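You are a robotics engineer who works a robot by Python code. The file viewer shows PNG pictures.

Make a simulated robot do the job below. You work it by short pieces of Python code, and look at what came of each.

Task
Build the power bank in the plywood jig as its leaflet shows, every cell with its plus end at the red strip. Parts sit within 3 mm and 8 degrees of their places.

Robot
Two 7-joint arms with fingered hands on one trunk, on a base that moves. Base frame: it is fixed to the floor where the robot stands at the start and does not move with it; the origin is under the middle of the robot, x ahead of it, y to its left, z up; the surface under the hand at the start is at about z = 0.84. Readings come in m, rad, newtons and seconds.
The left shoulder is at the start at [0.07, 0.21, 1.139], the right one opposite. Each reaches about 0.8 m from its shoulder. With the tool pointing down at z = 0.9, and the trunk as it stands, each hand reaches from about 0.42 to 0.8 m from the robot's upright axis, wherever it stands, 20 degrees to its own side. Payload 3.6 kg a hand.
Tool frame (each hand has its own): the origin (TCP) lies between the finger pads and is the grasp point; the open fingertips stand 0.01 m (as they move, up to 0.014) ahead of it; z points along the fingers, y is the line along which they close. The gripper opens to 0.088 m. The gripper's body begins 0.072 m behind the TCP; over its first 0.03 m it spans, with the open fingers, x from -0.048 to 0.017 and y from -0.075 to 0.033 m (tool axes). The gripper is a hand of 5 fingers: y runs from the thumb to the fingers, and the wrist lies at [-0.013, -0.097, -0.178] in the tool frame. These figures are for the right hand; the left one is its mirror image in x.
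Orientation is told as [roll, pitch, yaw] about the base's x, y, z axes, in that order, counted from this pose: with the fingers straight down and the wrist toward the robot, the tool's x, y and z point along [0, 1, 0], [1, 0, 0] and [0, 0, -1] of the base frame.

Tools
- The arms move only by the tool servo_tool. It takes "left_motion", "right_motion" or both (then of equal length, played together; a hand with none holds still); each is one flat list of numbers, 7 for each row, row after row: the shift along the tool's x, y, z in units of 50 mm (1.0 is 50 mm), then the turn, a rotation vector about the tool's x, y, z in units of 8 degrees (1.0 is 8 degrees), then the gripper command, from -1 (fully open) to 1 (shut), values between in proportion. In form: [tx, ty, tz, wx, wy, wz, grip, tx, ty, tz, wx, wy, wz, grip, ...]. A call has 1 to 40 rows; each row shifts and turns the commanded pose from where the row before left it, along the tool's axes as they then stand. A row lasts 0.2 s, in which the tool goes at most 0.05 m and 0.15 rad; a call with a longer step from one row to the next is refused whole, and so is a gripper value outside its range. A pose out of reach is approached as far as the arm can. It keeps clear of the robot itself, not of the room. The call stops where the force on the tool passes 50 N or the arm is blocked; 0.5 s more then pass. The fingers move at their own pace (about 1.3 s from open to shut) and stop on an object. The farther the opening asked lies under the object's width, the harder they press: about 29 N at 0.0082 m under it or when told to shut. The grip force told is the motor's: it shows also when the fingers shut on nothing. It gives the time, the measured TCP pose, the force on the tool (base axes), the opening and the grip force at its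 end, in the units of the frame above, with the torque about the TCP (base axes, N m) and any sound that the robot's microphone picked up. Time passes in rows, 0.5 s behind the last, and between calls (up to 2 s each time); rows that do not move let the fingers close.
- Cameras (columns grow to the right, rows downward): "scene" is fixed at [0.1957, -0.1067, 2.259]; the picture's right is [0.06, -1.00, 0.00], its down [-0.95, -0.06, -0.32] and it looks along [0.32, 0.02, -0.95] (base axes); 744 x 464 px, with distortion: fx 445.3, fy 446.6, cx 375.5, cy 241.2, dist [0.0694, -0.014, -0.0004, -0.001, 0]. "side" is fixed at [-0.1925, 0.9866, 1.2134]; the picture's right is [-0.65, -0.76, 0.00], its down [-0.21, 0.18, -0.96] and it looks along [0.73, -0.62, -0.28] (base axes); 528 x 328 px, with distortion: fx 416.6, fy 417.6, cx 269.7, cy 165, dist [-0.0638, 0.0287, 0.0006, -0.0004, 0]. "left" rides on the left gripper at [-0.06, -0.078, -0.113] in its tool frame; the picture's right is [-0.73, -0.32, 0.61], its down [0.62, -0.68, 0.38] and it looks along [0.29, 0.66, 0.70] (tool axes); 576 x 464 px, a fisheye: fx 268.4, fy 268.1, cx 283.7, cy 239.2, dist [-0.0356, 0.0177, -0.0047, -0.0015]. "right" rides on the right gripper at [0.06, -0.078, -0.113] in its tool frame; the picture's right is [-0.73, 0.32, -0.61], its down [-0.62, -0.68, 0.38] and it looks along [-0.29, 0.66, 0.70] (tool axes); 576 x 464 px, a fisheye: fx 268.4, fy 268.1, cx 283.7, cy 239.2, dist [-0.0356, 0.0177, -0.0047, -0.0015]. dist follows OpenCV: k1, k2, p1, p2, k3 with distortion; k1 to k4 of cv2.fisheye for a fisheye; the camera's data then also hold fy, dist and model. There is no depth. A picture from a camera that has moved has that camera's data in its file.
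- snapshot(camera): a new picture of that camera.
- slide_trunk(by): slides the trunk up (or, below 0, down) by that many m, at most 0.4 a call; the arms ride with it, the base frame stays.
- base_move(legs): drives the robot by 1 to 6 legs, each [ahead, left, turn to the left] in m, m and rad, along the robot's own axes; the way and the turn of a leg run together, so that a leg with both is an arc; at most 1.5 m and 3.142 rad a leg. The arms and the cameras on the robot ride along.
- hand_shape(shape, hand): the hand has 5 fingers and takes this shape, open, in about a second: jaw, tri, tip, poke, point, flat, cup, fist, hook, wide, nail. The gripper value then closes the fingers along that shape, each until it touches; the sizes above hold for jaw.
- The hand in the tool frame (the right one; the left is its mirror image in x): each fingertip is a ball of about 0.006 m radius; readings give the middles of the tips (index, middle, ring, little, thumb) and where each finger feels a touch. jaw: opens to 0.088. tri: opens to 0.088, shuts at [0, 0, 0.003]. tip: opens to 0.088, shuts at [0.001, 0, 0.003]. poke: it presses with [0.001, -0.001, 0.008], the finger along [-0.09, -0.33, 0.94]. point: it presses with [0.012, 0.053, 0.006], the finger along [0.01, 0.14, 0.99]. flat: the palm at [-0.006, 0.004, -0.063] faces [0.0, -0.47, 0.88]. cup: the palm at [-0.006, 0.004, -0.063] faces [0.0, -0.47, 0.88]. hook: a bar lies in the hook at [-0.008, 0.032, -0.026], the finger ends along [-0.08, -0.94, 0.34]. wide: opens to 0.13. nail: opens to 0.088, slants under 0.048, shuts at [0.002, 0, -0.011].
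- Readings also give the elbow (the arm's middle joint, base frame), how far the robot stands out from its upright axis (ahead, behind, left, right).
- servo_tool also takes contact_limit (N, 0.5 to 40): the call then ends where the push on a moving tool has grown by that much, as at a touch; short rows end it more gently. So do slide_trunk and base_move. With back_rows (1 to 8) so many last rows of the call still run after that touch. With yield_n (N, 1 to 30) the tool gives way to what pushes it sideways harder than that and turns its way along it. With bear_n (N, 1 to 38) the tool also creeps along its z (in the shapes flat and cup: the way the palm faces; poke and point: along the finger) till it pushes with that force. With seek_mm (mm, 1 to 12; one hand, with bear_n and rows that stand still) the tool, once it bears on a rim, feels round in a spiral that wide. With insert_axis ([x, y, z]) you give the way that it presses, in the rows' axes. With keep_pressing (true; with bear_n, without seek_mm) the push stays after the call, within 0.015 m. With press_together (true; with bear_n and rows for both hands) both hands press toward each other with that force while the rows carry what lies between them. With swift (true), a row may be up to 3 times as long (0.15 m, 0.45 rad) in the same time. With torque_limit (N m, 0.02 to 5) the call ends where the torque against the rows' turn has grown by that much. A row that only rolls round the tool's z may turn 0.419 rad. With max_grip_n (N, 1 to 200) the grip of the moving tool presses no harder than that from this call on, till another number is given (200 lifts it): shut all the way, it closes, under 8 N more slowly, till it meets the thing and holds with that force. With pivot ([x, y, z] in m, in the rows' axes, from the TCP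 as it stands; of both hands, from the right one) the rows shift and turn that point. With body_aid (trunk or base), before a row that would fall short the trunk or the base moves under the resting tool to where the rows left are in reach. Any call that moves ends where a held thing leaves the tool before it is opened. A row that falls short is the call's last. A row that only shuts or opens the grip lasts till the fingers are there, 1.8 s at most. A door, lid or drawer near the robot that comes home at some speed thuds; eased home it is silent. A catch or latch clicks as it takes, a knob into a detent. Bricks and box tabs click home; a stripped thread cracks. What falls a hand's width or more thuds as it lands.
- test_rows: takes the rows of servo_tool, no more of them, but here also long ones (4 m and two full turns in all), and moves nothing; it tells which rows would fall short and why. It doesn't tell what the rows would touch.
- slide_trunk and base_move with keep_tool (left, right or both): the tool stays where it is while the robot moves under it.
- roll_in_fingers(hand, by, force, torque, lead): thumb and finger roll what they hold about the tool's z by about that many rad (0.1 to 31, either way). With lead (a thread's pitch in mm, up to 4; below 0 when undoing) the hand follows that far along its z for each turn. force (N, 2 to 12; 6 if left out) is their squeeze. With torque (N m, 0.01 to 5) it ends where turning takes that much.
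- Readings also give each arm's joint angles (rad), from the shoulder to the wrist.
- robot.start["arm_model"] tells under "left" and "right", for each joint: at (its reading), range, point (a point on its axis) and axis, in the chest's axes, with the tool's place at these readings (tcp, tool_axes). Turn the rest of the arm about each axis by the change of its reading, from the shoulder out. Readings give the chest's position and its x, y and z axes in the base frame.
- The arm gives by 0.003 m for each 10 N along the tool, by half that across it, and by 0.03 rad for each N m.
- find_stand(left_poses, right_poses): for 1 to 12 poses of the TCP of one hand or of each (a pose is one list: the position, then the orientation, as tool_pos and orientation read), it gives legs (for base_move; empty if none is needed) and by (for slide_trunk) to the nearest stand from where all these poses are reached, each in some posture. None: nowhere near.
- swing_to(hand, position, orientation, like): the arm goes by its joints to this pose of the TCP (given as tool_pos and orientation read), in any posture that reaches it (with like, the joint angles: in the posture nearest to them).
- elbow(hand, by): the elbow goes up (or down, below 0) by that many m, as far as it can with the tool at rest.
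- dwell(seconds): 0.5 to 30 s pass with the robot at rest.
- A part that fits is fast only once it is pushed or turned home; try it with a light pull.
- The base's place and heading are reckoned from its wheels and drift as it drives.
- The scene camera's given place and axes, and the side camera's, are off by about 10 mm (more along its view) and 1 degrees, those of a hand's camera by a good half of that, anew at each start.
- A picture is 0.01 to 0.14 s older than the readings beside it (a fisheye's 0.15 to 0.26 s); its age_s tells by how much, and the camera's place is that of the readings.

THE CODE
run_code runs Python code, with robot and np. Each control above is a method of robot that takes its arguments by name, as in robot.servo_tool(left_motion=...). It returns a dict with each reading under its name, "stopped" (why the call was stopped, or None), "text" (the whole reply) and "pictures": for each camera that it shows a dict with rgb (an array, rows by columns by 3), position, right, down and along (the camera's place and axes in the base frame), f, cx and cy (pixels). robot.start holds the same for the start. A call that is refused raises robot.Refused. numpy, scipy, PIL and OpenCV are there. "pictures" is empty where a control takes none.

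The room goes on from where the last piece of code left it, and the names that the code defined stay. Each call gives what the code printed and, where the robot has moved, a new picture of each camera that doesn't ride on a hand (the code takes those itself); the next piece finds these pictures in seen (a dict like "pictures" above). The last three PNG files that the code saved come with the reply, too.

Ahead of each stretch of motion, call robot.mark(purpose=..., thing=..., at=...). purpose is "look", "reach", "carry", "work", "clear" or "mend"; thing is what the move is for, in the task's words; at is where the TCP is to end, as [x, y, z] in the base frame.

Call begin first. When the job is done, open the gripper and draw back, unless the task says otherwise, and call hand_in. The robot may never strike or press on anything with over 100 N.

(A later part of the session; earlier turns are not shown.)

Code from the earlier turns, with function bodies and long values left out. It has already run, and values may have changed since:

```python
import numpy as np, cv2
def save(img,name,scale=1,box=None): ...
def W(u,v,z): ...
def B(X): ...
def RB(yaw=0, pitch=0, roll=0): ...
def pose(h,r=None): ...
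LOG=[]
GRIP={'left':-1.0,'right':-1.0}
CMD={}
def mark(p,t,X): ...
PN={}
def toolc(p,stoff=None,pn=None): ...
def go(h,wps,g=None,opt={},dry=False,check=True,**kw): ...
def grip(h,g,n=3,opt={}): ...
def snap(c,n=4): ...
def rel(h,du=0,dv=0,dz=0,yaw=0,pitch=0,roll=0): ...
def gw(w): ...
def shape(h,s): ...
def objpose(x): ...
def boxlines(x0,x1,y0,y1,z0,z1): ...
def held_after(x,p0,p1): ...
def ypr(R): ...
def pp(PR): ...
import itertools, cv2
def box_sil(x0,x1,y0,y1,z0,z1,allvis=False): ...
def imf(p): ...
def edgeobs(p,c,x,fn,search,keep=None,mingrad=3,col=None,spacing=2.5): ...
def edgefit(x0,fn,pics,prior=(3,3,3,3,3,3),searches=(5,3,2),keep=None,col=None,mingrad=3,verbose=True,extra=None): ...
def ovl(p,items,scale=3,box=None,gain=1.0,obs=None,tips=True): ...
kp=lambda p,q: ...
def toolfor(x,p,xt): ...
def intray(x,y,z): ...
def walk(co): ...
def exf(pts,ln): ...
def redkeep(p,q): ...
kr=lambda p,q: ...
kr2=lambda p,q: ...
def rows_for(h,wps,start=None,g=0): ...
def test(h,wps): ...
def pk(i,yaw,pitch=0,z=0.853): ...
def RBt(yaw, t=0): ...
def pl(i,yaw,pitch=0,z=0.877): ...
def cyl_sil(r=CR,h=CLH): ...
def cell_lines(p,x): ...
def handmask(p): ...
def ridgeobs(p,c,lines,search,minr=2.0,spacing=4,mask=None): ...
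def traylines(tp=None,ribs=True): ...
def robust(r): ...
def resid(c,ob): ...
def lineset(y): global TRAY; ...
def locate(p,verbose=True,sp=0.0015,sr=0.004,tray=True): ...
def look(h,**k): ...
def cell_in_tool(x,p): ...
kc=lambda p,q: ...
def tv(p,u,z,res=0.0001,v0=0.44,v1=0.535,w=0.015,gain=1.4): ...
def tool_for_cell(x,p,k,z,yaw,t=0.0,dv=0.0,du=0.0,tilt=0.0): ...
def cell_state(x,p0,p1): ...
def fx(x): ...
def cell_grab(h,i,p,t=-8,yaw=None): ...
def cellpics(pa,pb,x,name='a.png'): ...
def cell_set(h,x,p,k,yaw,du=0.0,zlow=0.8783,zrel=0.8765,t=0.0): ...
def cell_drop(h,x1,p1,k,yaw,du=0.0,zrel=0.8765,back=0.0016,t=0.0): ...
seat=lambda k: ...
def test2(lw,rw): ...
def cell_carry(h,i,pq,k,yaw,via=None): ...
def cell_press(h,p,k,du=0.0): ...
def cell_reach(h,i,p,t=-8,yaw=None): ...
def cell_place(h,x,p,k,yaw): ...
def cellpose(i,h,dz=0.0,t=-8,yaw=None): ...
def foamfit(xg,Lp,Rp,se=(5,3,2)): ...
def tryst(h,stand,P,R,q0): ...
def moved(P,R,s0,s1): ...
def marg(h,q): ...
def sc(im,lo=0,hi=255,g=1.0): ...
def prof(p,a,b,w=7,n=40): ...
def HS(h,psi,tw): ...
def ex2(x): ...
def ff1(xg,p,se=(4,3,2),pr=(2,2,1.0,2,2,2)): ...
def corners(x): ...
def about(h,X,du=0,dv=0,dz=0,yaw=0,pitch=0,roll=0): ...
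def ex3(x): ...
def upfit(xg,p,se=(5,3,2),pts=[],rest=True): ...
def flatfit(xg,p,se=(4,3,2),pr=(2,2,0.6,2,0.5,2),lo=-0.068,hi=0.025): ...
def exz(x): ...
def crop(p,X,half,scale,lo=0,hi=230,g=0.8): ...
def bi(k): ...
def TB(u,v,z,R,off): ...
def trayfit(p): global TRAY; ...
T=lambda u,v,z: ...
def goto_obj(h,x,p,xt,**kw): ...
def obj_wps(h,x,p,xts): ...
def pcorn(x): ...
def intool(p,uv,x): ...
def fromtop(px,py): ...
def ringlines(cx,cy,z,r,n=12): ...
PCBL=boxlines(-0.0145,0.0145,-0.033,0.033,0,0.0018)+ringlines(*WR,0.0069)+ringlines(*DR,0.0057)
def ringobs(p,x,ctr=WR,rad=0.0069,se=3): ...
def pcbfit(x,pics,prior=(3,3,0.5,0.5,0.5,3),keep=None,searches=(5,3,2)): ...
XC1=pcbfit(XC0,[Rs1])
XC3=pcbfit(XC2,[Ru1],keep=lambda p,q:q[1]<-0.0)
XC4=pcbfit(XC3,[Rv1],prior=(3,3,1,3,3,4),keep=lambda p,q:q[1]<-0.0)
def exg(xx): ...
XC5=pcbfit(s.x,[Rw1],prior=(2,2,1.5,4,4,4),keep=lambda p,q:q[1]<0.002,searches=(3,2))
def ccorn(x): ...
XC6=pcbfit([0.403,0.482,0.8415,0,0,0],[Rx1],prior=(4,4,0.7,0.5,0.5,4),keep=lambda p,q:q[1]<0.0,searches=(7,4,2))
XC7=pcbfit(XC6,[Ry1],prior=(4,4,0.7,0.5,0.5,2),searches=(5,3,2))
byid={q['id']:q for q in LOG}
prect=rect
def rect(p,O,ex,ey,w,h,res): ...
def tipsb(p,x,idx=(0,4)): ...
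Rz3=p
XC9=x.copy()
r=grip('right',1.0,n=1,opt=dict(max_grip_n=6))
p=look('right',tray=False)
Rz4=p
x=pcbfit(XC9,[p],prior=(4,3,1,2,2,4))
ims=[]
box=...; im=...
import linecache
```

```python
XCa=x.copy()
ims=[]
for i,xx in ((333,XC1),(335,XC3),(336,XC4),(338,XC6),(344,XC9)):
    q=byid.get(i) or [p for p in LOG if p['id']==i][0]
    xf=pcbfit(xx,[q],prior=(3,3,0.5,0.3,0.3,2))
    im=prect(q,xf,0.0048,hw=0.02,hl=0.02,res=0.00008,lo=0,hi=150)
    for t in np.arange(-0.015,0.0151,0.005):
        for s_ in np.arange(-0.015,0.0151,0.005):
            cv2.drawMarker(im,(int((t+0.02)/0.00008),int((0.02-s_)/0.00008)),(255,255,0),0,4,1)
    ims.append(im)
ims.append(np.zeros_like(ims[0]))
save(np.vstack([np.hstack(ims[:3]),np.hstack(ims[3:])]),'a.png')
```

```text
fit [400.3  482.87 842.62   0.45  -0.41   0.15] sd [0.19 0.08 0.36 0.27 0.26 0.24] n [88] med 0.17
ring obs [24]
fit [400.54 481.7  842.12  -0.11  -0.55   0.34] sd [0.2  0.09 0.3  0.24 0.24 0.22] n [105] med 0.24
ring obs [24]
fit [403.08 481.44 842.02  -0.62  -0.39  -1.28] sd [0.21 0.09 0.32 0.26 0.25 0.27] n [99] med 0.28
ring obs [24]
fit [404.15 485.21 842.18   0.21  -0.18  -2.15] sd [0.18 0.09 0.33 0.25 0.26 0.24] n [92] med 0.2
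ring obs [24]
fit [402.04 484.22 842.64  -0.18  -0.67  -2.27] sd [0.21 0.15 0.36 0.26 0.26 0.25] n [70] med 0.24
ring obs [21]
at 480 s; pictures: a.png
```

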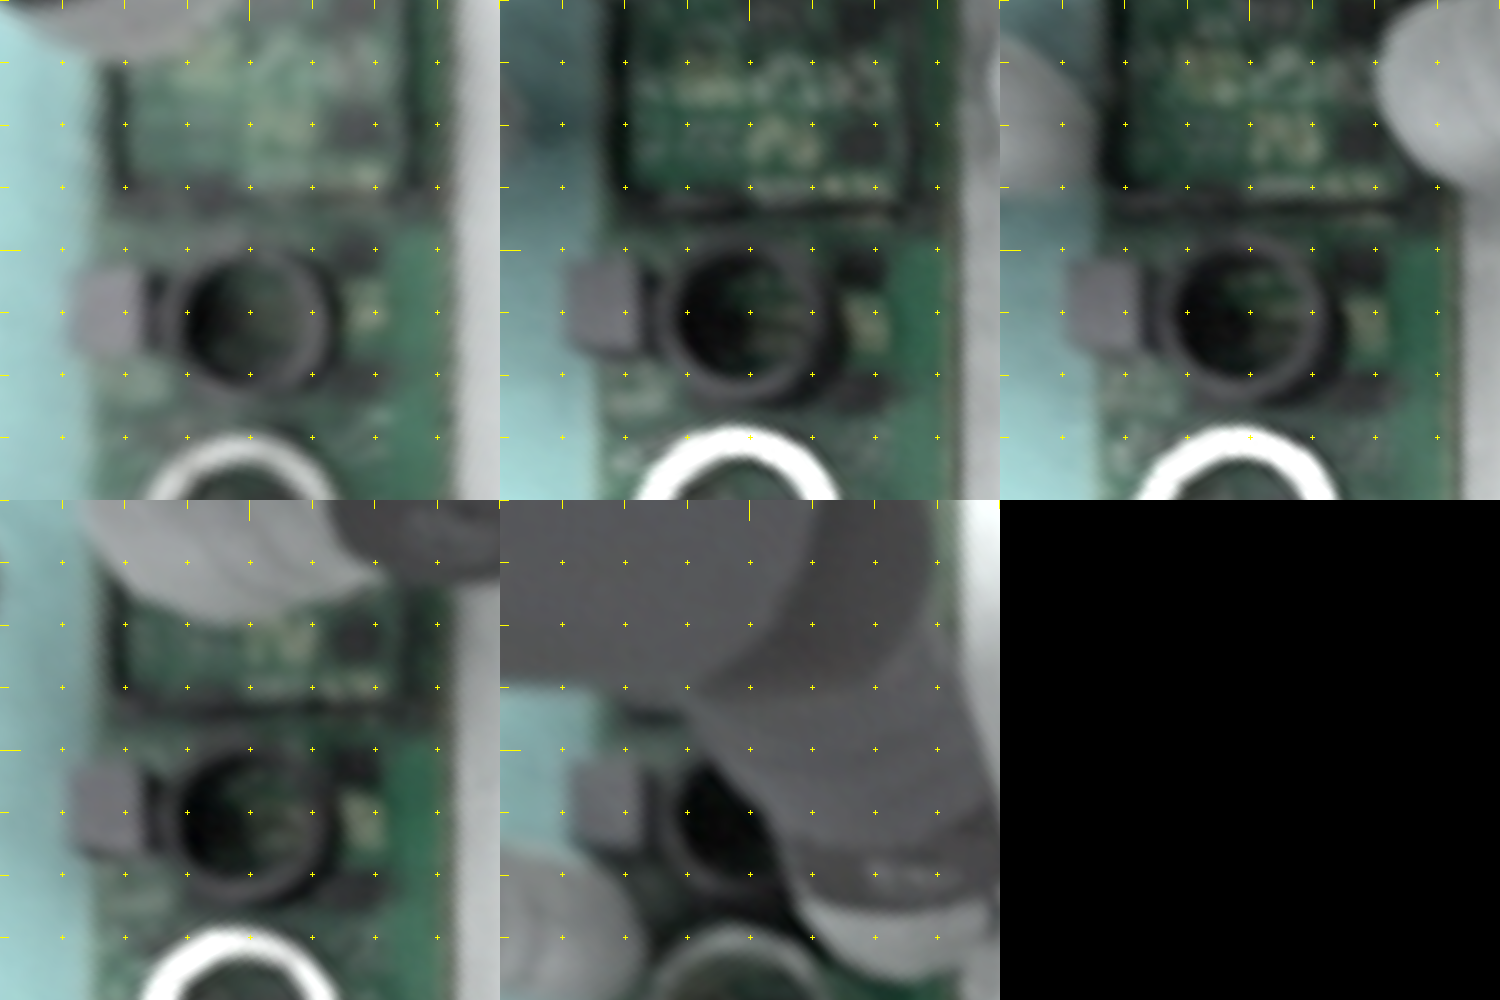

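```python
CMD['right']=pose('right')
mark('mend','circuit board',rel('right',-0.0077,0.0097,-0.002)[0])
w0=rel('right',0,0,0.009)
w1=rel('right',-0.0077,0.0097,0.006,yaw=-1)
r=go('right',[w0],step=0.005)
r=go('right',[w1],g=gw(0.014),step=0.006,hold=1)
p=look('right',tray=False); Rz5=p
x=pcbfit(XCa,[p],prior=(4,4,1,0.5,0.5,3)); XCb=x.copy()
print(fx(x)); print(tipsb(p,x))
CHIP=boxlines(-0.0136,-0.0078,-0.0086,-0.001,0.0018,0.006)
im,box=crop(p,objpose(x)[0],110,4)
save(ovl(p,[(objpose(x),PCBL+CHIP,(0,255,0))],4,box,gain=1.6),'a.png')
```

```text
right uvz [401.9 473.1 860.9] rpy [ 0.2  0.  94.1] F [0.3 0.6 0.7] w 0.0 gf 5.8 q [1.534, 1.866, -1.944, 2.374, 1.85, -0.871, -1.045]
{'time_s': 481.4, "right joints allow a turn about the tool's z of": [0.349, -1.047], 'stops so far': '1, the hardest at 60 N'} {}
  err mm [-0.7 -0.8 -1.9] deg [0.06 0.   0.11]
right uvz [394.9 482.9 860.1] rpy [ 0.3 -0.1 93.5] F [ 0.4 -1.   0.5] w 0.0132 gf 0.1 q [1.531, 1.815, -1.944, 2.351, 1.843, -0.846, -1.009]
{'time_s': 482.6, "right joints allow a turn about the tool's z of": [0.524, -1.92], 'stops so far': '1, the hardest at 60 N'} {}
  err mm [-0.1 -0.7  0.3] deg [-0.    0.06  0.54]
right 346 pts 13 ridge 0 med None corr [-0.1 -0.  -0.2] [-0.02  0.01  0.01] sd [1.3 1.4 1.2] tool [392.6 478.1 859.1] [93.34  0.15  0.31]
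fit [400.65 484.03 842.81   0.23  -1.2    4.55] sd [0.22 0.16 0.43 0.37 0.38 0.27] n [90] med 0.21
ring obs [22]
[400.6 484.  842.8   0.2  -1.2   4.5]
[array([-21.3,  -4.7,  13.1]), array([ 5.4, -5.5, 14.7])]
at 483 s; pictures: scene, side, a.png
```

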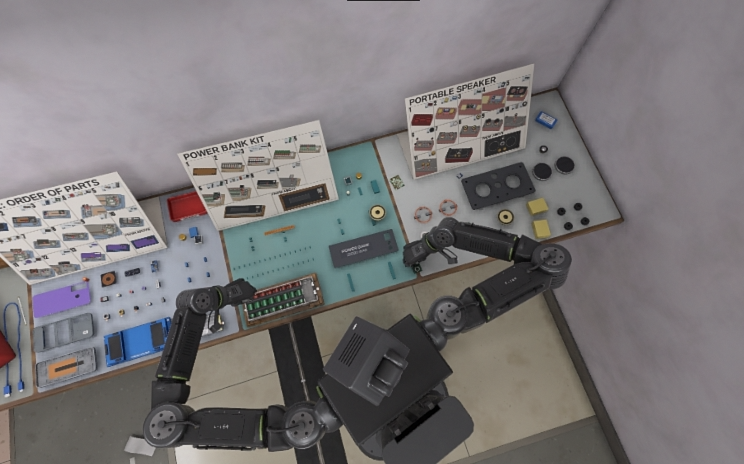

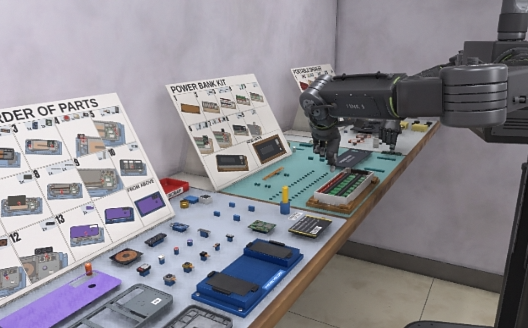

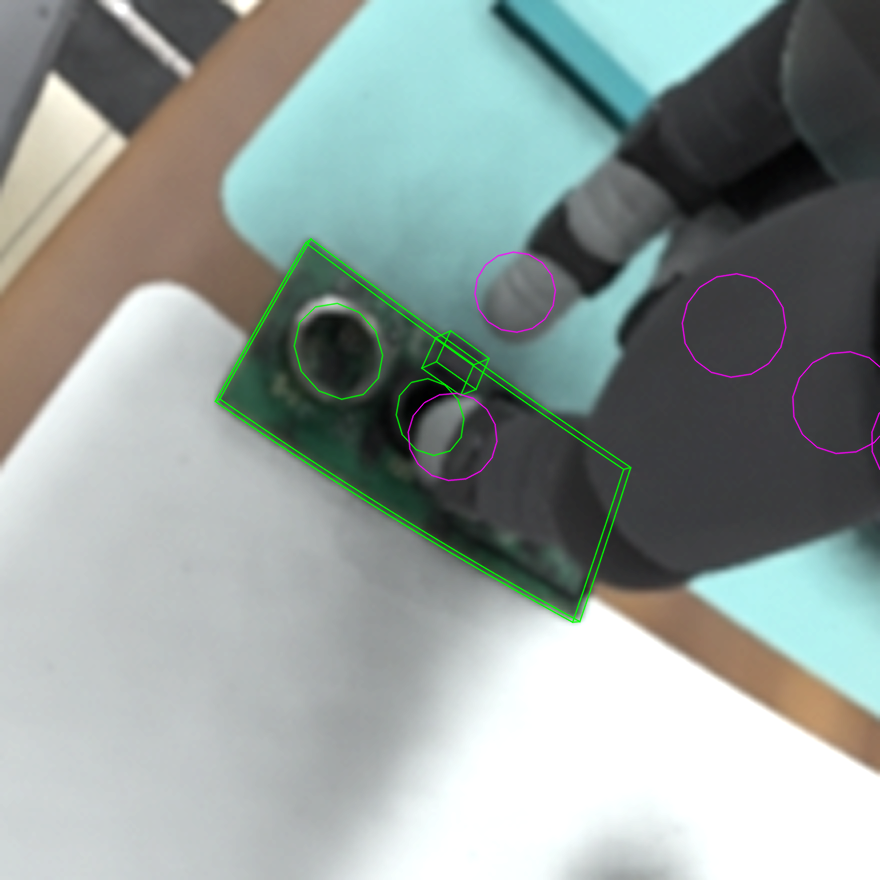

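```python
CMD['right']=pose('right')
w1=rel('right',-0.0029,0.0006,-0.002,yaw=1)
w2=rel('right',-0.0029,0.0006,-0.011,yaw=1)
r=go('right',[w1,w2],opt=dict(contact_limit=2.5),step=0.002,blend=0.001)
print(r.get('right_touch'))
p=look('right',tray=False); Rz6=p
x=pcbfit(XCb,[p],prior=(4,4,1,0.5,0.5,3)); XCc=x.copy()
print(fx(x)); print(tipsb(p,x))
im,box=crop(p,objpose(x)[0],110,4)
save(ovl(p,[(objpose(x),PCBL+CHIP,(0,255,0))],4,box,gain=1.6),'a.png')
```

```text
STOPPED stopped in row 5 (right hand): the force on the tool changed by as much as was asked; the commanded pose now lies on the row's line, as far along as the tool got
right uvz [391.1 483.2 857.1] rpy [ 0.1  0.2 94.5] F [ 0.5 -0.8 -0.2] w 0.0135 gf 0.1 q [1.524, 1.794, -1.946, 2.349, 1.833, -0.836, -1.007]
{'time_s': 484.2, "right joints allow a turn about the tool's z of": [0.524, -2.094], 'stops so far': '1, the hardest at 60 N', 'stopped in row 5 (right hand)': "the force on the tool changed by as much as was asked; the commanded pose now lies on the row's line, as far along as the tool got"} {}
  err mm [-0.8 -0.3  8. ] deg [ 0.19 -0.22 -0.03]
None
right 347 pts 12 ridge 0 med None corr [-0.4  0.  -0.6] [-0.14  0.01  0.11] sd [1.3 1.4 1.2] tool [389.1 480.9 856.8] [94.27  0.23  0.15]
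fit [401.19 484.5  843.44  -0.08  -1.08   4.78] sd [0.2  0.15 0.4  0.36 0.38 0.25] n [95] med 0.2
ring obs [22]
[401.2 484.5 843.4  -0.1  -1.1   4.8]
[array([-25.2,  -2.2,  10.2]), array([ 1.5, -2.7, 11.8])]
at 484 s; pictures: scene, side, a.png
```

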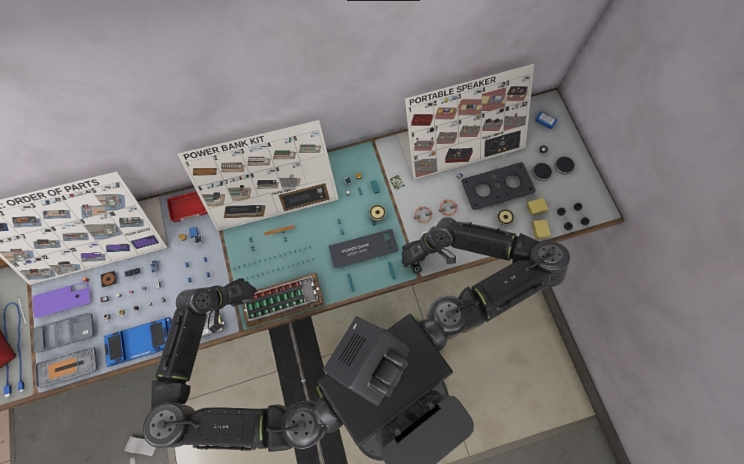

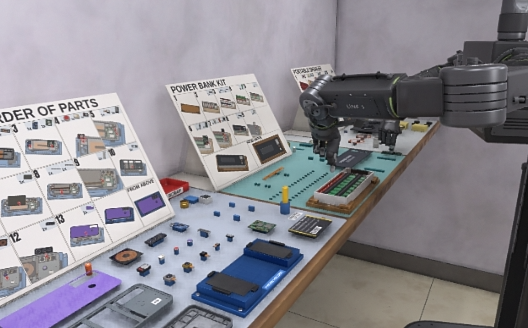

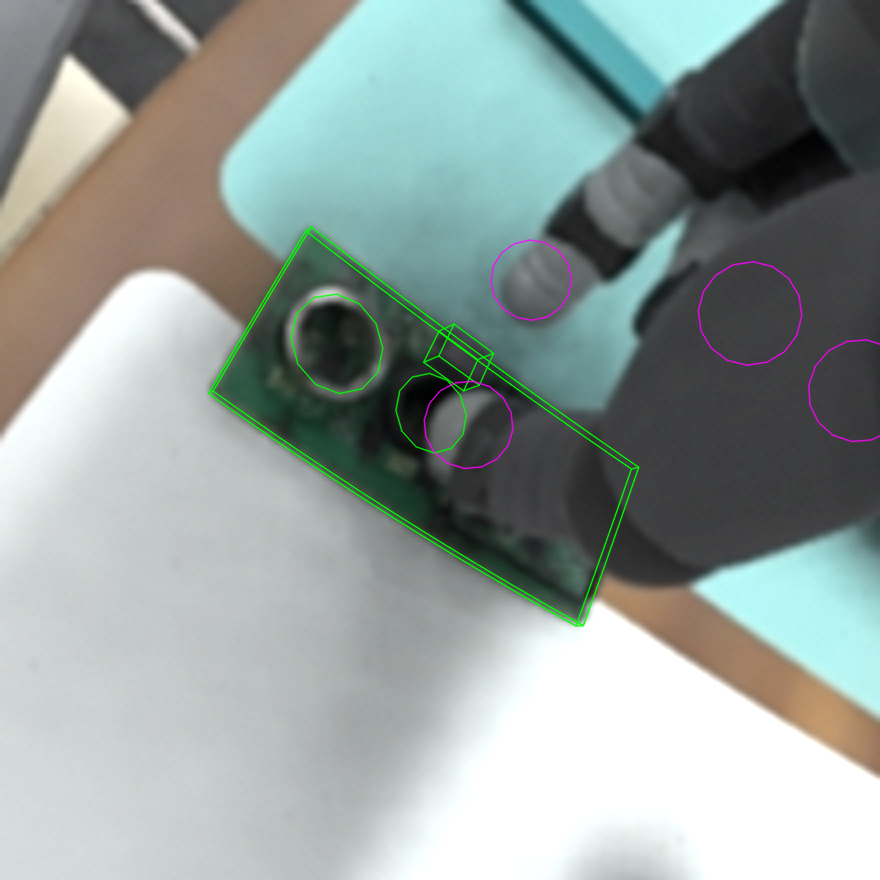

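```python
CMD['right']=pose('right')
w0=rel('right',0.001,-0.0003,0.003)
w1=rel('right',0.0070,-0.0026,0.002)
r=go('right',[w0,w1],g=gw(0.0265),gspan=(0.3,1),step=0.004,blend=0.001,hold=1)
p=look('right',tray=False); Rz7=p
x=pcbfit(XCc,[p],prior=(4,4,1,0.5,0.5,3)); XCd=x.copy()
print(fx(x)); print(tipsb(p,x))
im,box=crop(p,objpose(x)[0],110,4)
save(ovl(p,[(objpose(x),PCBL+CHIP,(0,255,0))],4,box,gain=1.6),'a.png')
```

```text
right uvz [397.8 482.1 858.6] rpy [ 0.1  0.1 94.5] F [-0.4 -0.8  0.1] w 0.0254 gf 0.0 q [1.522, 1.822, -1.941, 2.347, 1.85, -0.852, -1.04]
{'time_s': 485.4, "right joints allow a turn about the tool's z of": [0.524, -1.92], 'stops so far': '1, the hardest at 60 N'} {}
  err mm [-0.4  1.6 -0.5] deg [-0.    0.06  0.  ]
right 348 pts 11 ridge 0 med None corr [-0.8  0.4 -0.6] [-0.14  0.06  0.17] sd [1.3 1.4 1.3] tool [396.3 478.1 858.2] [94.23  0.28  0.04]
fit [402.53 483.77 843.47  -0.14  -1.24   4.47] sd [0.27 0.16 0.48 0.4  0.39 0.31] n [80] med 0.3
ring obs [23]
[402.5 483.8 843.5  -0.1  -1.2   4.5]
[array([-25.3,  -5.2,  11.5]), array([13.4, -5.1, 12.9])]
at 485 s; pictures: scene, side, a.png
```

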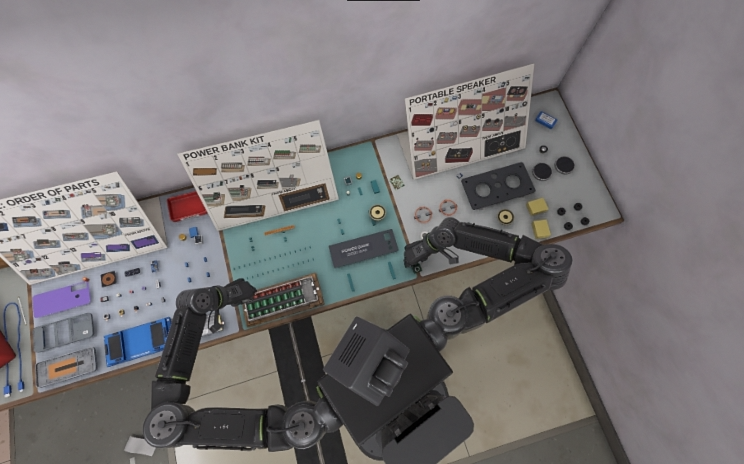

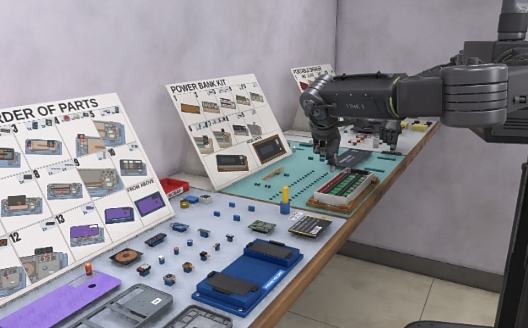

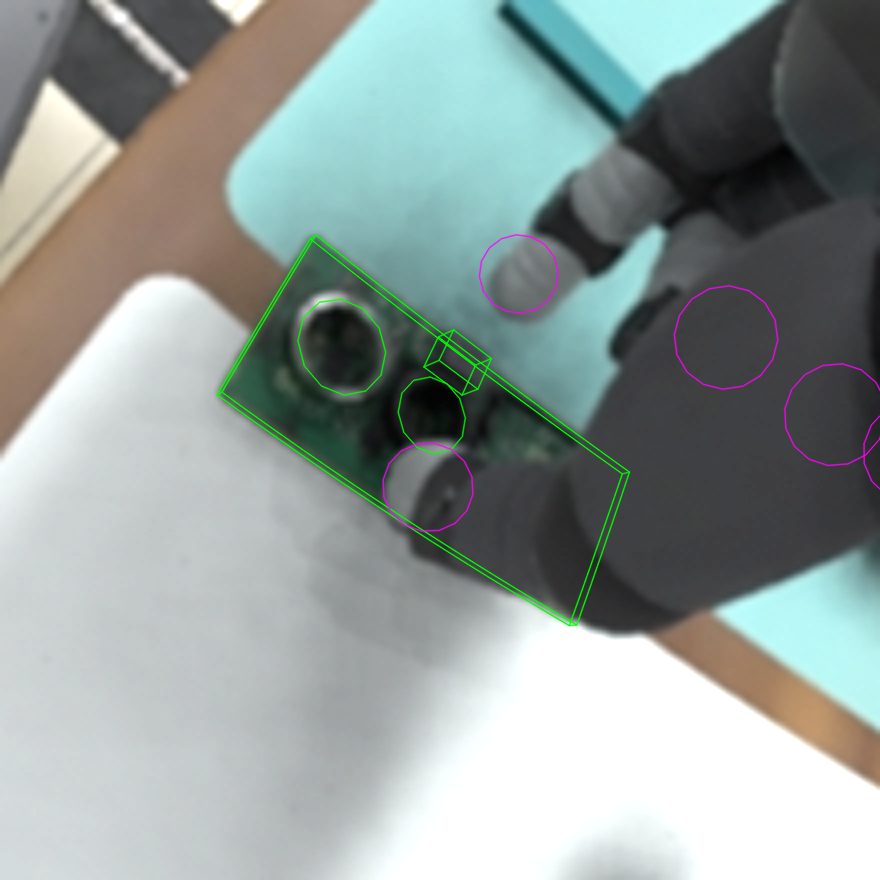

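```python
CMD['right']=pose('right')
w2=rel('right',0.001,-0.0003,-0.009)
r=go('right',[w2],opt=dict(contact_limit=2.5),step=0.002)
print(r.get('right_touch'))
p=look('right',tray=False); Rz8=p
x=pcbfit(XCd,[p],prior=(4,4,1,0.5,0.5,3)); XCe=x.copy()
print(fx(x)); tb=tipsb(p,x); print(tb)
if tb[1][2]<8.6:
    r=grip('right',1.0,n=1,opt=dict(max_grip_n=4))
    print(r.get('right_touch'))
    CMD['right']=pose('right')
    p=look('right',tray=False); Rz9=p
    x=pcbfit(XCe,[p],prior=(5,4,1.5,3,3,5)); XCf=x.copy()
    print(fx(x)); print(tipsb(p,x))
im,box=crop(p,objpose(x)[0],110,4)
save(ovl(p,[(objpose(x),PCBL+CHIP,(0,255,0))],4,box,gain=1.6),'a.png')
```

```text
STOPPED stopped in row 6 (right hand): the force on the tool changed by as much as was asked; the commanded pose now lies on the row's line, as far along as the tool got
right uvz [399.8 481.  849.6] rpy [ 0.   0.2 94.4] F [0.4 0.1 0.6] w 0.0258 gf 0.1 q [1.508, 1.815, -1.955, 2.339, 1.845, -0.829, -1.054]
{'time_s': 487.3, "right joints allow a turn about the tool's z of": [0.524, -1.92], 'stops so far': '1, the hardest at 60 N', 'stopped in row 6 (right hand)': "the force on the tool changed by as much as was asked; the commanded pose now lies on the row's line, as far along as the tool got"} {}
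  err mm [ 1.  -0.9  0. ] deg [ 0.12 -0.05 -0.11]
None
right 349 pts 12 ridge 0 med None corr [-0.4  0.2 -0.2] [-0.03  0.04  0.09] sd [1.3 1.4 1.3] tool [397.5 477.2 851.4] [94.19  0.09  0.2 ]
fit [401.79 483.47 843.47  -0.38  -1.19   4.53] sd [0.32 0.16 0.52 0.43 0.38 0.39] n [68] med 0.24
ring obs [24]
[401.8 483.5 843.5  -0.4  -1.2   4.5]
[array([-23.5,  -5.8,   4.7]), array([15.3, -6.9,  6.1])]
right uvz [400.  481.6 851.1] rpy [ 0.1  0.2 94.4] F [0.  0.4 2.6] w 0.0168 gf 4.4 q [1.51, 1.817, -1.951, 2.34, 1.845, -0.833, -1.051]
{'time_s': 488.6, "right joints allow a turn about the tool's z of": [0.524, -1.92], 'stops so far': '1, the hardest at 60 N'} {'left_mean force': [0.06, 0.14, -0.11], 'right_mean force': [-0.03, 0.03, 1.02], 'right_touch': [[-0.0004, 0.0096, 0.0061], None, None, None, [-0.0001, -0.0113, 0.0057]]}
  tips [[0.0005, 0.0125, 0.0036], [-0.0069, -0.0031, -0.0452], [-0.0213, -0.0061, -0.0508], [-0.0306, -0.0063, -0.056], [-0.0005, -0.0139, 0.0027]]
[[-0.0004, 0.0096, 0.0061], None, None, None, [-0.0001, -0.0113, 0.0057]]
right 350 pts 13 ridge 0 med None corr [-0.5  0.2 -0.5] [-0.1   0.08  0.09] sd [1.3 1.4 1.3] tool [397.9 477.3 852.1] [94.25  0.23  0.03]
fit [403.93 483.04 842.82  -1.49  -1.17   7.84] sd [0.29 0.21 0.51 0.64 0.59 0.38] n [92] med 0.25
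ring obs [23]
[403.9 483.  842.8  -1.5  -1.2   7.8]
[array([-19.1,  -4.7,   5.9]), array([ 7.3, -5.4,  6.4])]
at 489 s; pictures: scene, side, a.png
```

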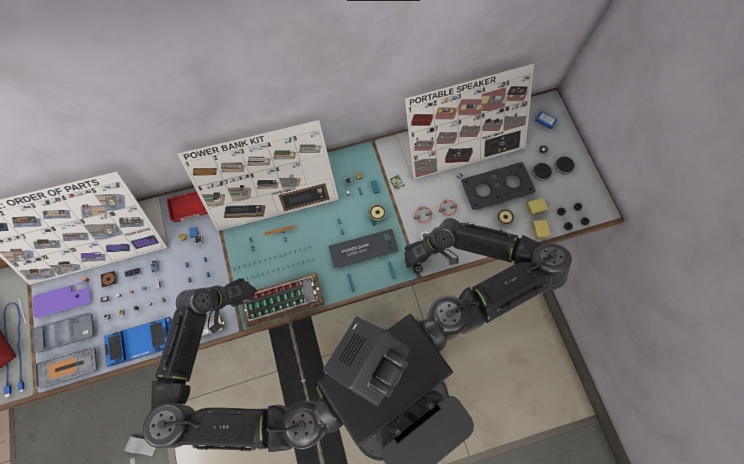

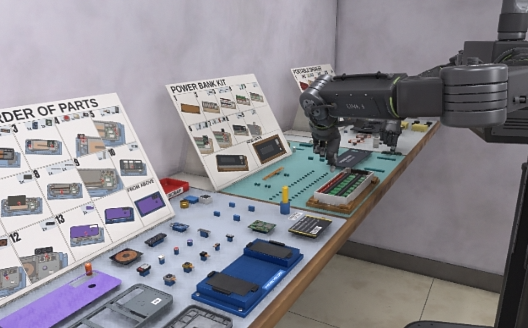

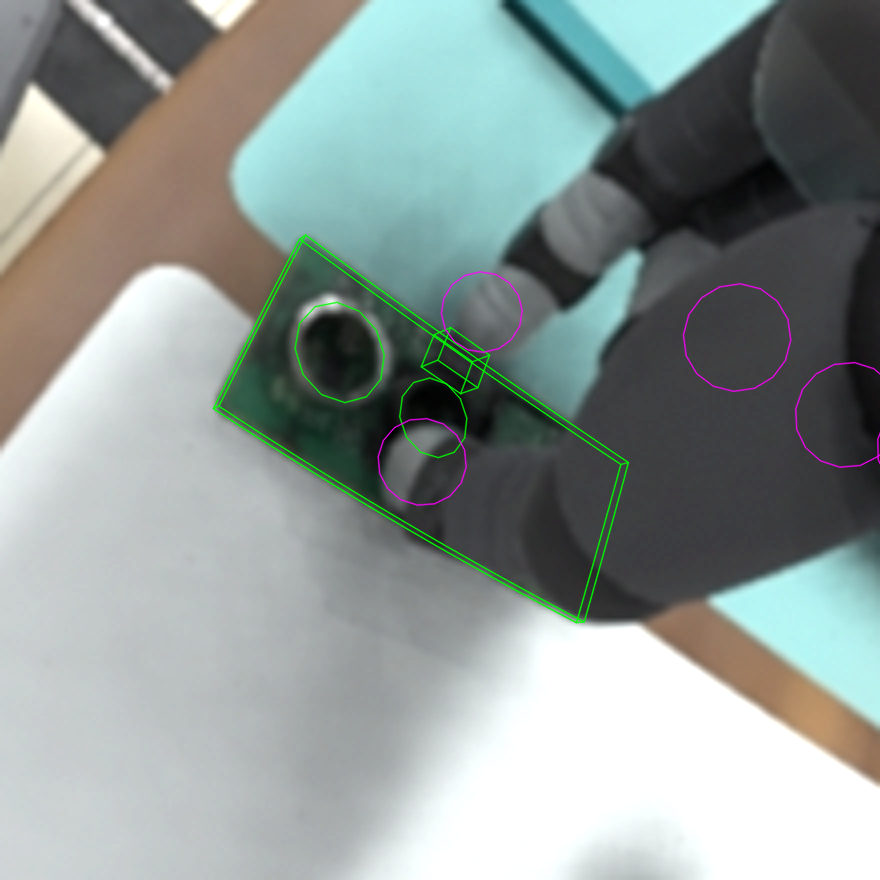

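```python
mark('carry','circuit board',W(0.040,0.486,0.884))
r=go('right',[rel('right',0,0,0.013)],step=0.006)
print(r.get('right_touch'),r['right_fingertips'])
p=snap('right'); Rza=p
PN[p['id']]=PN[Rz9['id']].copy()
xg=held_after(XCf,Rz9,p); print(fx(xg))
x=pcbfit(xg,[p],prior=(3,3,4,8,8,5),searches=(7,5,3,2)); XCg=x.copy()
print(fx(x)); print(tipsb(p,x))
im,box=crop(p,objpose(x)[0],110,4)
save(ovl(p,[(objpose(x),PCBL+CHIP,(0,255,0))],4,box,gain=1.6),'a.png')
```

```text
STOPPED stopped in row 4 (right hand): the held thing left the tool; the commanded pose is now the measured one
right uvz [399.6 479.9 858.4] rpy [ 0.1  0.2 94.4] F [-0.7  0.8  0. ] w 0.0012 gf 0.0 q [1.51, 1.826, -1.93, 2.349, 1.854, -0.852, -1.045]
{'time_s': 489.9, "right joints allow a turn about the tool's z of": [0.524, -1.745], 'stops so far': '1, the hardest at 60 N', 'stopped in row 4 (right hand)': 'the held thing left the tool; the commanded pose is now the measured one'} {}
  err mm [-0.4 -1.8 -5.7] deg [0. 0. 0.]
None [[0.0008, 0.0071, 0.0039], [-0.0073, -0.0029, -0.0399], [-0.0203, -0.0062, -0.0462], [-0.0311, -0.0077, -0.0516], [-0.0001, -0.0085, 0.0033]]
[402.8 483.  848.   -1.7  -1.2   7.8]
fit [403.21 483.51 841.89  -1.37  -1.85   7.87] sd [0.3  0.23 0.56 0.58 0.62 0.36] n [89] med 0.14
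ring obs [21]
[403.2 483.5 841.9  -1.4  -1.8   7.9]
[array([-14. ,  -5.9,  11.8]), array([ 1.7, -5.9, 12. ])]
at 490 s; pictures: scene, side, a.png
```

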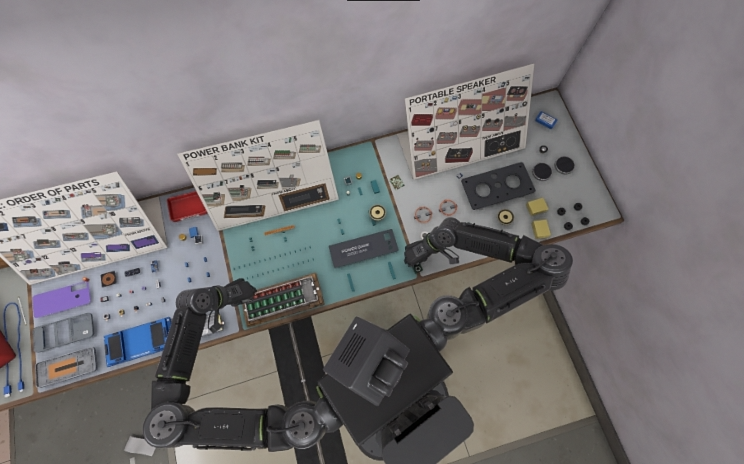

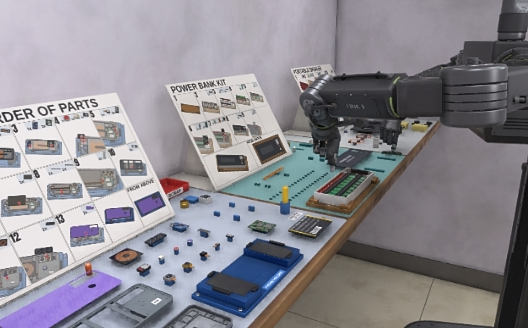

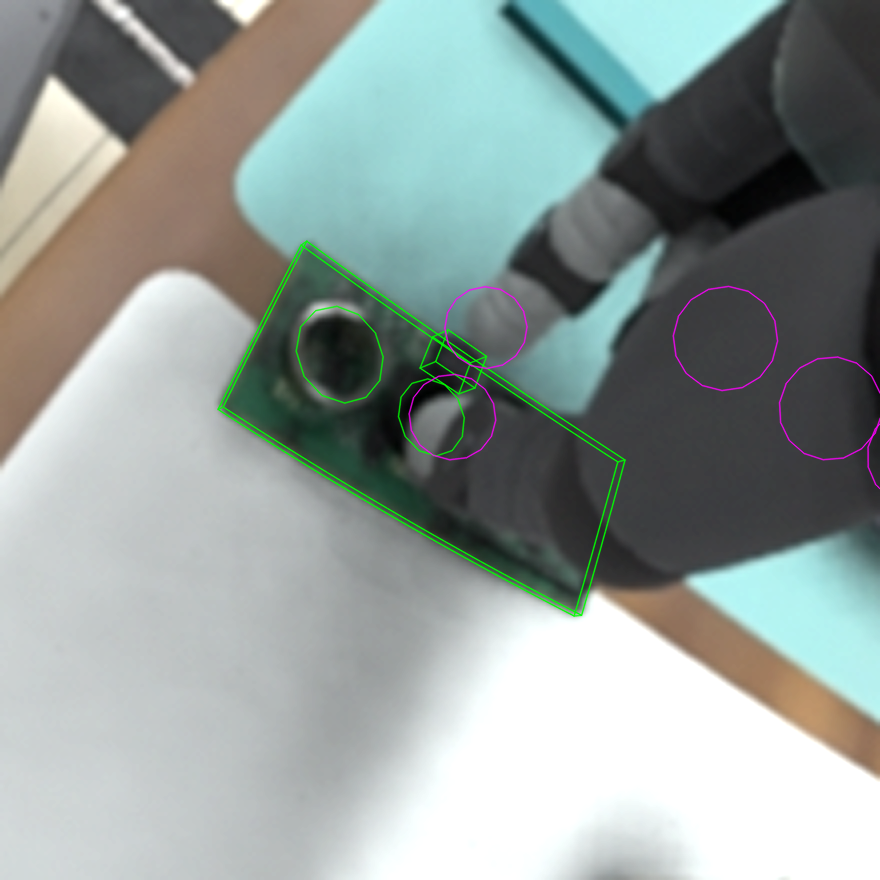

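```python
CMD['right']=pose('right')
Pc,Rc=toolc(Rza); Pm,Rm=pose('right'); offR=Pm-Pc; print(B(offR)*1000)
offR=W(0.0021,0.0040,0)
mark('mend','circuit board',W(0.403,0.4822,0.836)+offR)
up=(W(0.403,0.4822,0.872)+offR,RB(98,0,0))
r=go('right',[rel('right',0,0,0.006),up],step=0.015,blend=0.003)
shape('right','nail')
hv=(W(0.403,0.4822,0.846)+offR,RB(98,0,0))
r=go('right',[hv],g=gw(0.040),gspan=(0,0.6),step=0.007,hold=1)
p=look('right',tray=False,sp=0.002); Rzb=p
x=pcbfit(XCg,[p],prior=(4,4,1,0.5,0.5,3)); XCh=x.copy()
print(fx(x)); print(tipsb(p,x), r['right_fingertips'])
im,box=crop(p,objpose(x)[0],110,4)
save(ovl(p,[(objpose(x),PCBL+CHIP,(0,255,0))],4,box,gain=1.3),'a.png')
```

```text
[2.86142754 2.49560122 1.09310192]
right uvz [404.9 486.5 869.7] rpy [ 0.1  0.1 98. ] F [-0.3  0.6  0.4] w 0.0001 gf 4.3 q [1.532, 1.82, -1.887, 2.32, 1.925, -0.939, -1.117]
{'time_s': 491.0, "right joints allow a turn about the tool's z of": [0.524, -0.873], 'stops so far': '1, the hardest at 60 N'} {}
  err mm [-0.2  0.3 -2.3] deg [-0.1  -0.13  0.03]
right uvz [405.  486.6 869.6] rpy [ 0.1  0.1 98. ] F [-0.2 -0.3  0.2] w 0.0813 gf 0.1 q [1.531, 1.82, -1.887, 2.32, 1.925, -0.939, -1.117]
{'time_s': 491.9, 'stops so far': '1, the hardest at 60 N'} {}
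  tips [[0.0003, 0.0423, 0.0032], [-0.0074, -0.0037, -0.039], [-0.0207, -0.0047, -0.0475], [-0.0304, -0.0073, -0.0541], [0.0002, -0.049, 0.0021]]
right uvz [404.1 485.9 844.7] rpy [ 0.2  0.1 98. ] F [ 0.9  0.8 -0.1] w 0.0404 gf 0.1 q [1.489, 1.782, -1.944, 2.286, 1.899, -0.857, -1.155]
{'time_s': 493.8, "right joints allow a turn about the tool's z of": [0.698, -1.92], 'stops so far': '1, the hardest at 60 N'} {}
  err mm [-1.  -0.3 -1.3] deg [-0.21 -0.15  0.03]
right 352 pts 4 ridge 0 med None corr [-0.2 -0.1 -0.3] [-0.02  0.03  0.01] sd [1.6 2.  1.6] tool [402.7 482.6 845.4] [97.86  0.18  0.21]
fit [403.7  483.14 842.44  -1.22  -1.48   7.62] sd [0.31 0.13 0.48 0.42 0.37 0.33] n [84] med 0.21
ring obs [24]
[403.7 483.1 842.4  -1.2  -1.5   7.6]
[array([-27. ,  -2.1,  12.5]), array([26.1, -1.4, 13. ])] [[0.0014, 0.0262, -0.0089], [-0.0074, -0.0037, -0.039], [-0.0202, -0.0065, -0.0463], [-0.0294, -0.0065, -0.0523], [0.0009, -0.0269, -0.0106]]
at 494 s; pictures: scene, side, a.png
```

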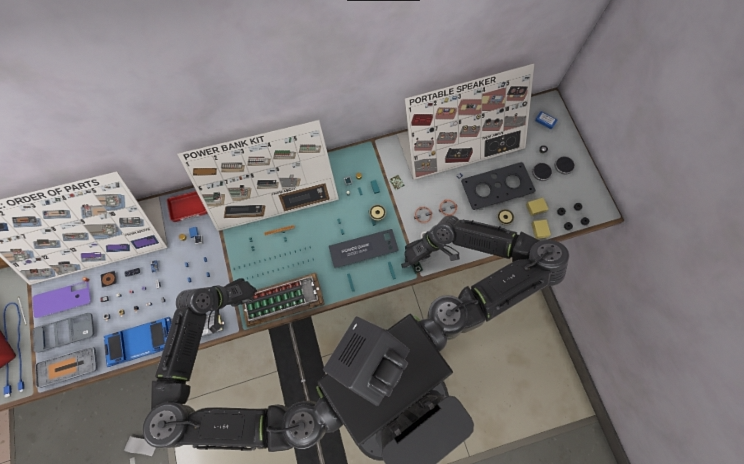

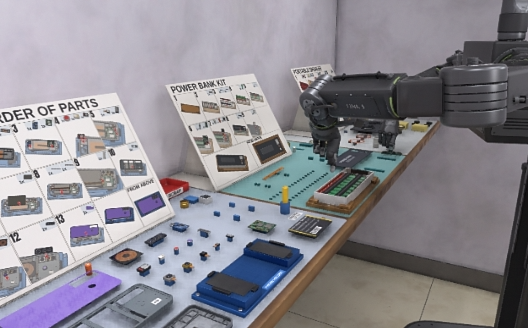

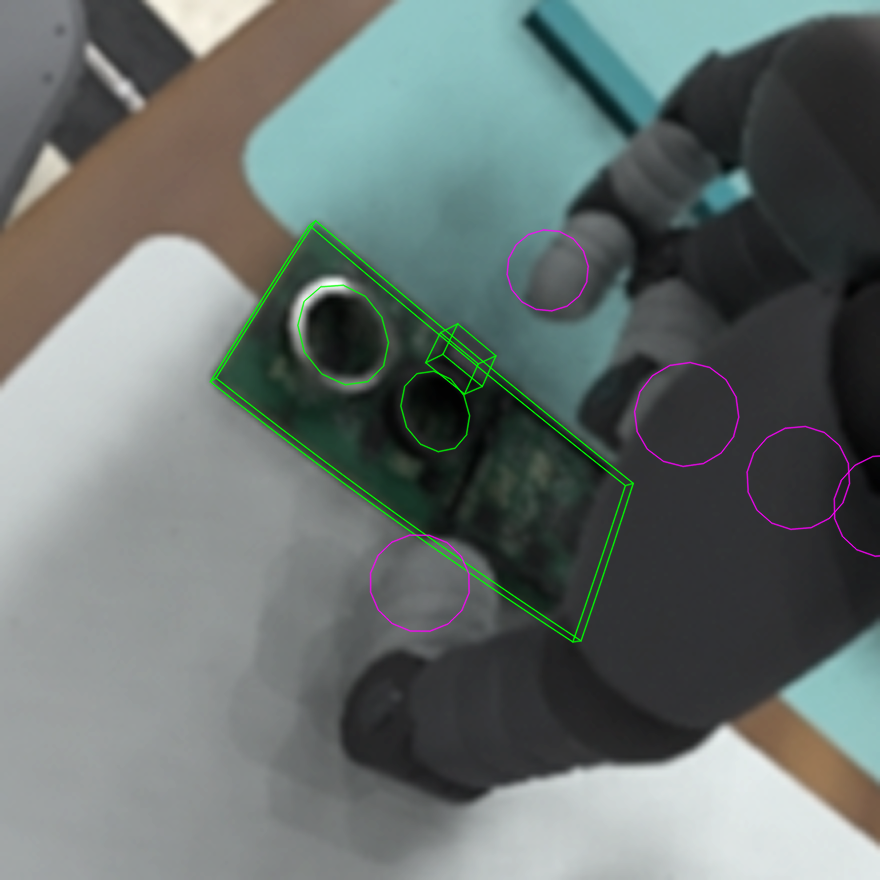

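```python
CMD['right']=pose('right')
r=go('right',[rel('right',0.0008,-0.003,-0.005)],step=0.004)
r=grip('right',GRIP['right'],4,dict(bear_n=3))
print(r.get('right_touch'))
CMD['right']=pose('right')
p=look('right',tray=False,sp=0.002); Rzc=p
x=pcbfit(XCh,[p],prior=(4,4,1,0.5,0.5,3)); XCi=x.copy()
print(fx(x)); print(tipsb(p,x))
im,box=crop(p,objpose(x)[0],110,4)
save(ovl(p,[(objpose(x),PCBL+CHIP,(0,255,0))],4,box,gain=1.3),'a.png')
```

```text
right uvz [405.5 484.3 840.6] rpy [ 0.1  0.1 98. ] F [ 0.3 -0.   1. ] w 0.0399 gf 0.1 q [1.477, 1.782, -1.957, 2.283, 1.894, -0.838, -1.171]
{'time_s': 494.6, "right joints allow a turn about the tool's z of": [0.698, -1.92], 'stops so far': '1, the hardest at 60 N'} {}
  err mm [0.6 1.4 0.9] deg [0.11 0.02 0.  ]
right uvz [405.5 485.  836.2] rpy [ 0.2  0.1 98. ] F [-0.7 -0.3  0. ] w 0.0399 gf 0.0 q [1.471, 1.777, -1.963, 2.279, 1.89, -0.827, -1.173]
{'time_s': 495.8, "right joints allow a turn about the tool's z of": [0.698, -1.92], 'stops so far': '1, the hardest at 60 N'} {'left_mean force': [0.01, -0.06, -0.17], 'right_mean force': [-0.09, -0.02, -0.15], 'right_touch': [[0.0036, 0.0237, -0.0041], None, None, None, None]}
  tips [[0.0014, 0.0262, -0.0089], [-0.0074, -0.0037, -0.039], [-0.0202, -0.0065, -0.0463], [-0.0294, -0.0065, -0.0523], [0.0009, -0.0269, -0.0106]]
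[[0.0036, 0.0237, -0.0041], None, None, None, None]
right 353 pts 3 ridge 0 med None corr [-0.2 -0.  -0.8] [-0.09  0.04  0.02] sd [1.6 2.  1.6] tool [403.7 479.6 837.6] [97.84  0.16  0.24]
fit [403.67 482.38 842.54  -1.23  -1.27   7.99] sd [0.3  0.13 0.45 0.4  0.36 0.32] n [82] med 0.18
ring obs [24]
[403.7 482.4 842.5  -1.2  -1.3   8. ]
[array([-26.5,  -4.1,   4.4]), array([26.6, -3.8,  5.1])]
at 496 s; pictures: scene, side, a.png
```

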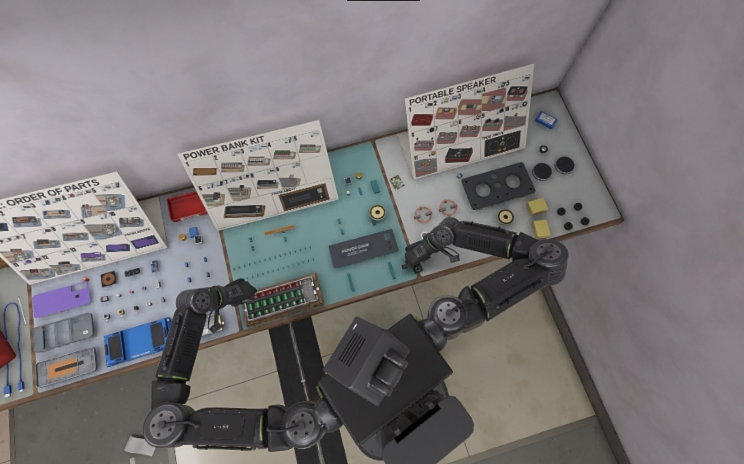

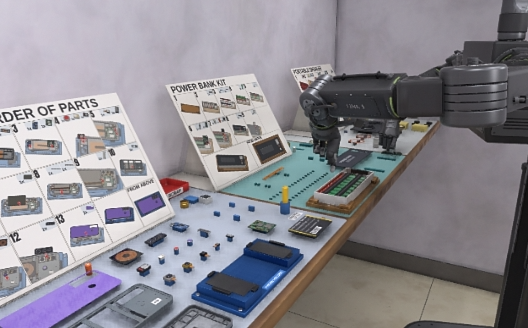

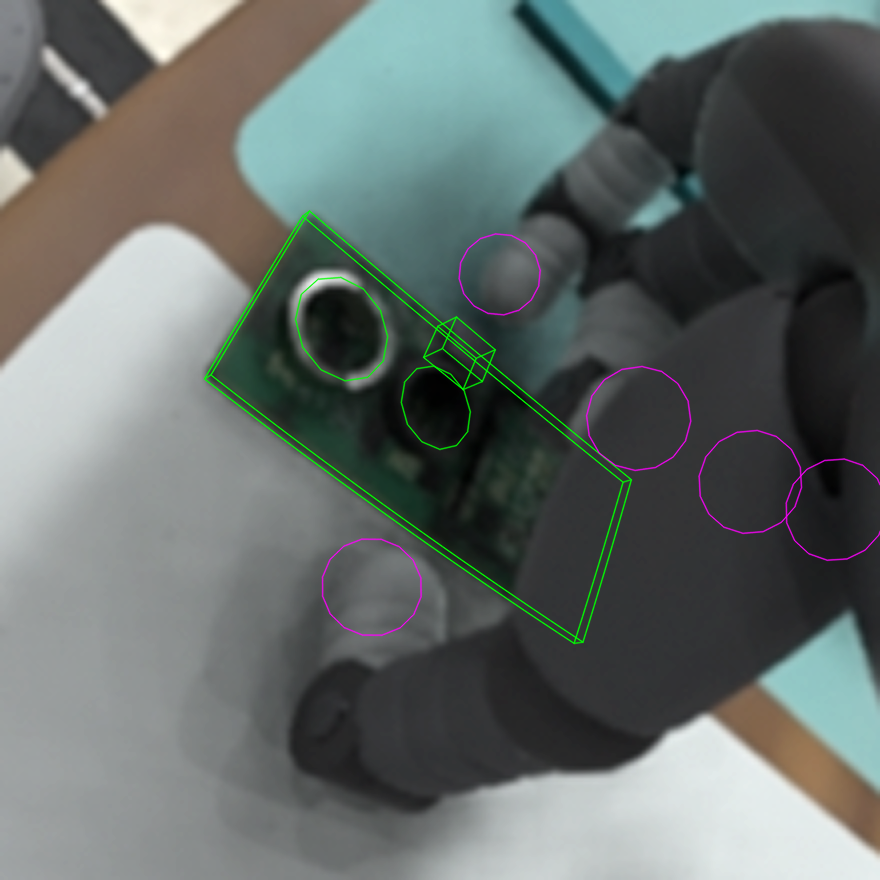

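```python
r=grip('right',1,3,dict(bear_n=3,max_grip_n=4))
CMD['right']=pose('right')
p=snap('right'); PN[p['id']]=PN[Rzc['id']].copy(); Rzd=p
x=pcbfit(XCi,[p],prior=(4,4,1,3,3,4)); XCj=x.copy()
print(fx(x)); print(tipsb(p,x))
im,box=crop(p,objpose(x)[0],110,4)
save(ovl(p,[(objpose(x),PCBL+CHIP,(0,255,0))],4,box,gain=1.3),'a.png')
t=r.get('right_touch')
if t and t[0] and t[4] and r['right_width']>0.02:
    mark('carry','circuit board',W(0.045,0.488,0.87))
    r=go('right',[rel('right',0,0,0.009)],step=0.008,opt=dict(max_grip_n=2.5))
    print(r.get('right_touch'),r['right_fingertips'])
    p=snap('right'); PN[p['id']]=PN[Rzc['id']].copy(); Rze=p
    xg=held_after(XCj,Rzd,p); print(fx(xg))
    x=pcbfit(xg,[p],prior=(3,3,4,8,8,5),searches=(7,5,3,2)); XCk=x.copy()
    print(fx(x)); print(tipsb(p,x))
    im,box=crop(p,objpose(x)[0],110,4)
    save(ovl(p,[(objpose(x),PCBL+CHIP,(0,255,0))],4,box,gain=1.3),'b.png')
```

```text
right uvz [406.7 483.7 836. ] rpy [ 0.1  0.2 98. ] F [0.  0.3 2.1] w 0.0246 gf 4.5 q [1.47, 1.777, -1.963, 2.278, 1.89, -0.827, -1.175]
{'time_s': 497.8, "right joints allow a turn about the tool's z of": [0.698, -2.094], 'stops so far': '1, the hardest at 60 N'} {'left_mean force': [-0.06, 0.29, -0.23], 'right_mean force': [0.08, -0.51, 2.59], 'right_touch': [[-0.0004, 0.0139, -0.005], None, None, None, [-0.0016, -0.0159, -0.0043]]}
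  tips [[0.0022, 0.017, -0.0102], [-0.007, -0.0025, -0.0453], [-0.0212, -0.0065, -0.0509], [-0.0312, -0.0057, -0.0557], [0.0006, -0.0211, -0.011]]
fit [407.2  482.21 842.51  -1.67  -1.15   9.17] sd [0.35 0.18 0.53 0.77 0.55 0.51] n [79] med 0.25
ring obs [24]
[407.2 482.2 842.5  -1.7  -1.2   9.2]
[array([-20.5,  -4.3,   4.2]), array([17.6, -3.6,  4.4])]
right uvz [406.4 483.9 843.9] rpy [ 0.2  0.1 98. ] F [-0.6  0.3  0.7] w 0.025 gf 2.7 q [1.477, 1.789, -1.943, 2.292, 1.895, -0.85, -1.161]
{'time_s': 498.8, "right joints allow a turn about the tool's z of": [0.698, -1.92], 'stops so far': '1, the hardest at 60 N'} {'right_touch': [[-0.0009, 0.0128, -0.0071], None, None, None, [-0.0019, -0.0159, -0.0049]]}
  err mm [-0.3  0.2 -1.1] deg [-0.12  0.04 -0.  ]
[[-0.0009, 0.0128, -0.0071], None, None, None, [-0.0019, -0.0159, -0.0049]] [[0.0022, 0.017, -0.0102], [-0.0071, -0.003, -0.0449], [-0.0206, -0.0048, -0.0511], [-0.0304, -0.0059, -0.0566], [0.0024, -0.021, -0.0101]]
[407.1 482.6 848.7  -1.8  -1.2   9.1]
fit [405.55 482.99 846.69  -1.14  -0.23   9.09] sd [0.48 0.23 0.74 1.01 0.66 0.65] n [77] med 0.38
ring obs [23]
[405.5 483.  846.7  -1.1  -0.2   9.1]
[array([-19.1,  -4.9,   5.9]), array([18.9, -6. ,  5.8])]
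at 499 s; pictures: scene, side, a.png, b.png
```

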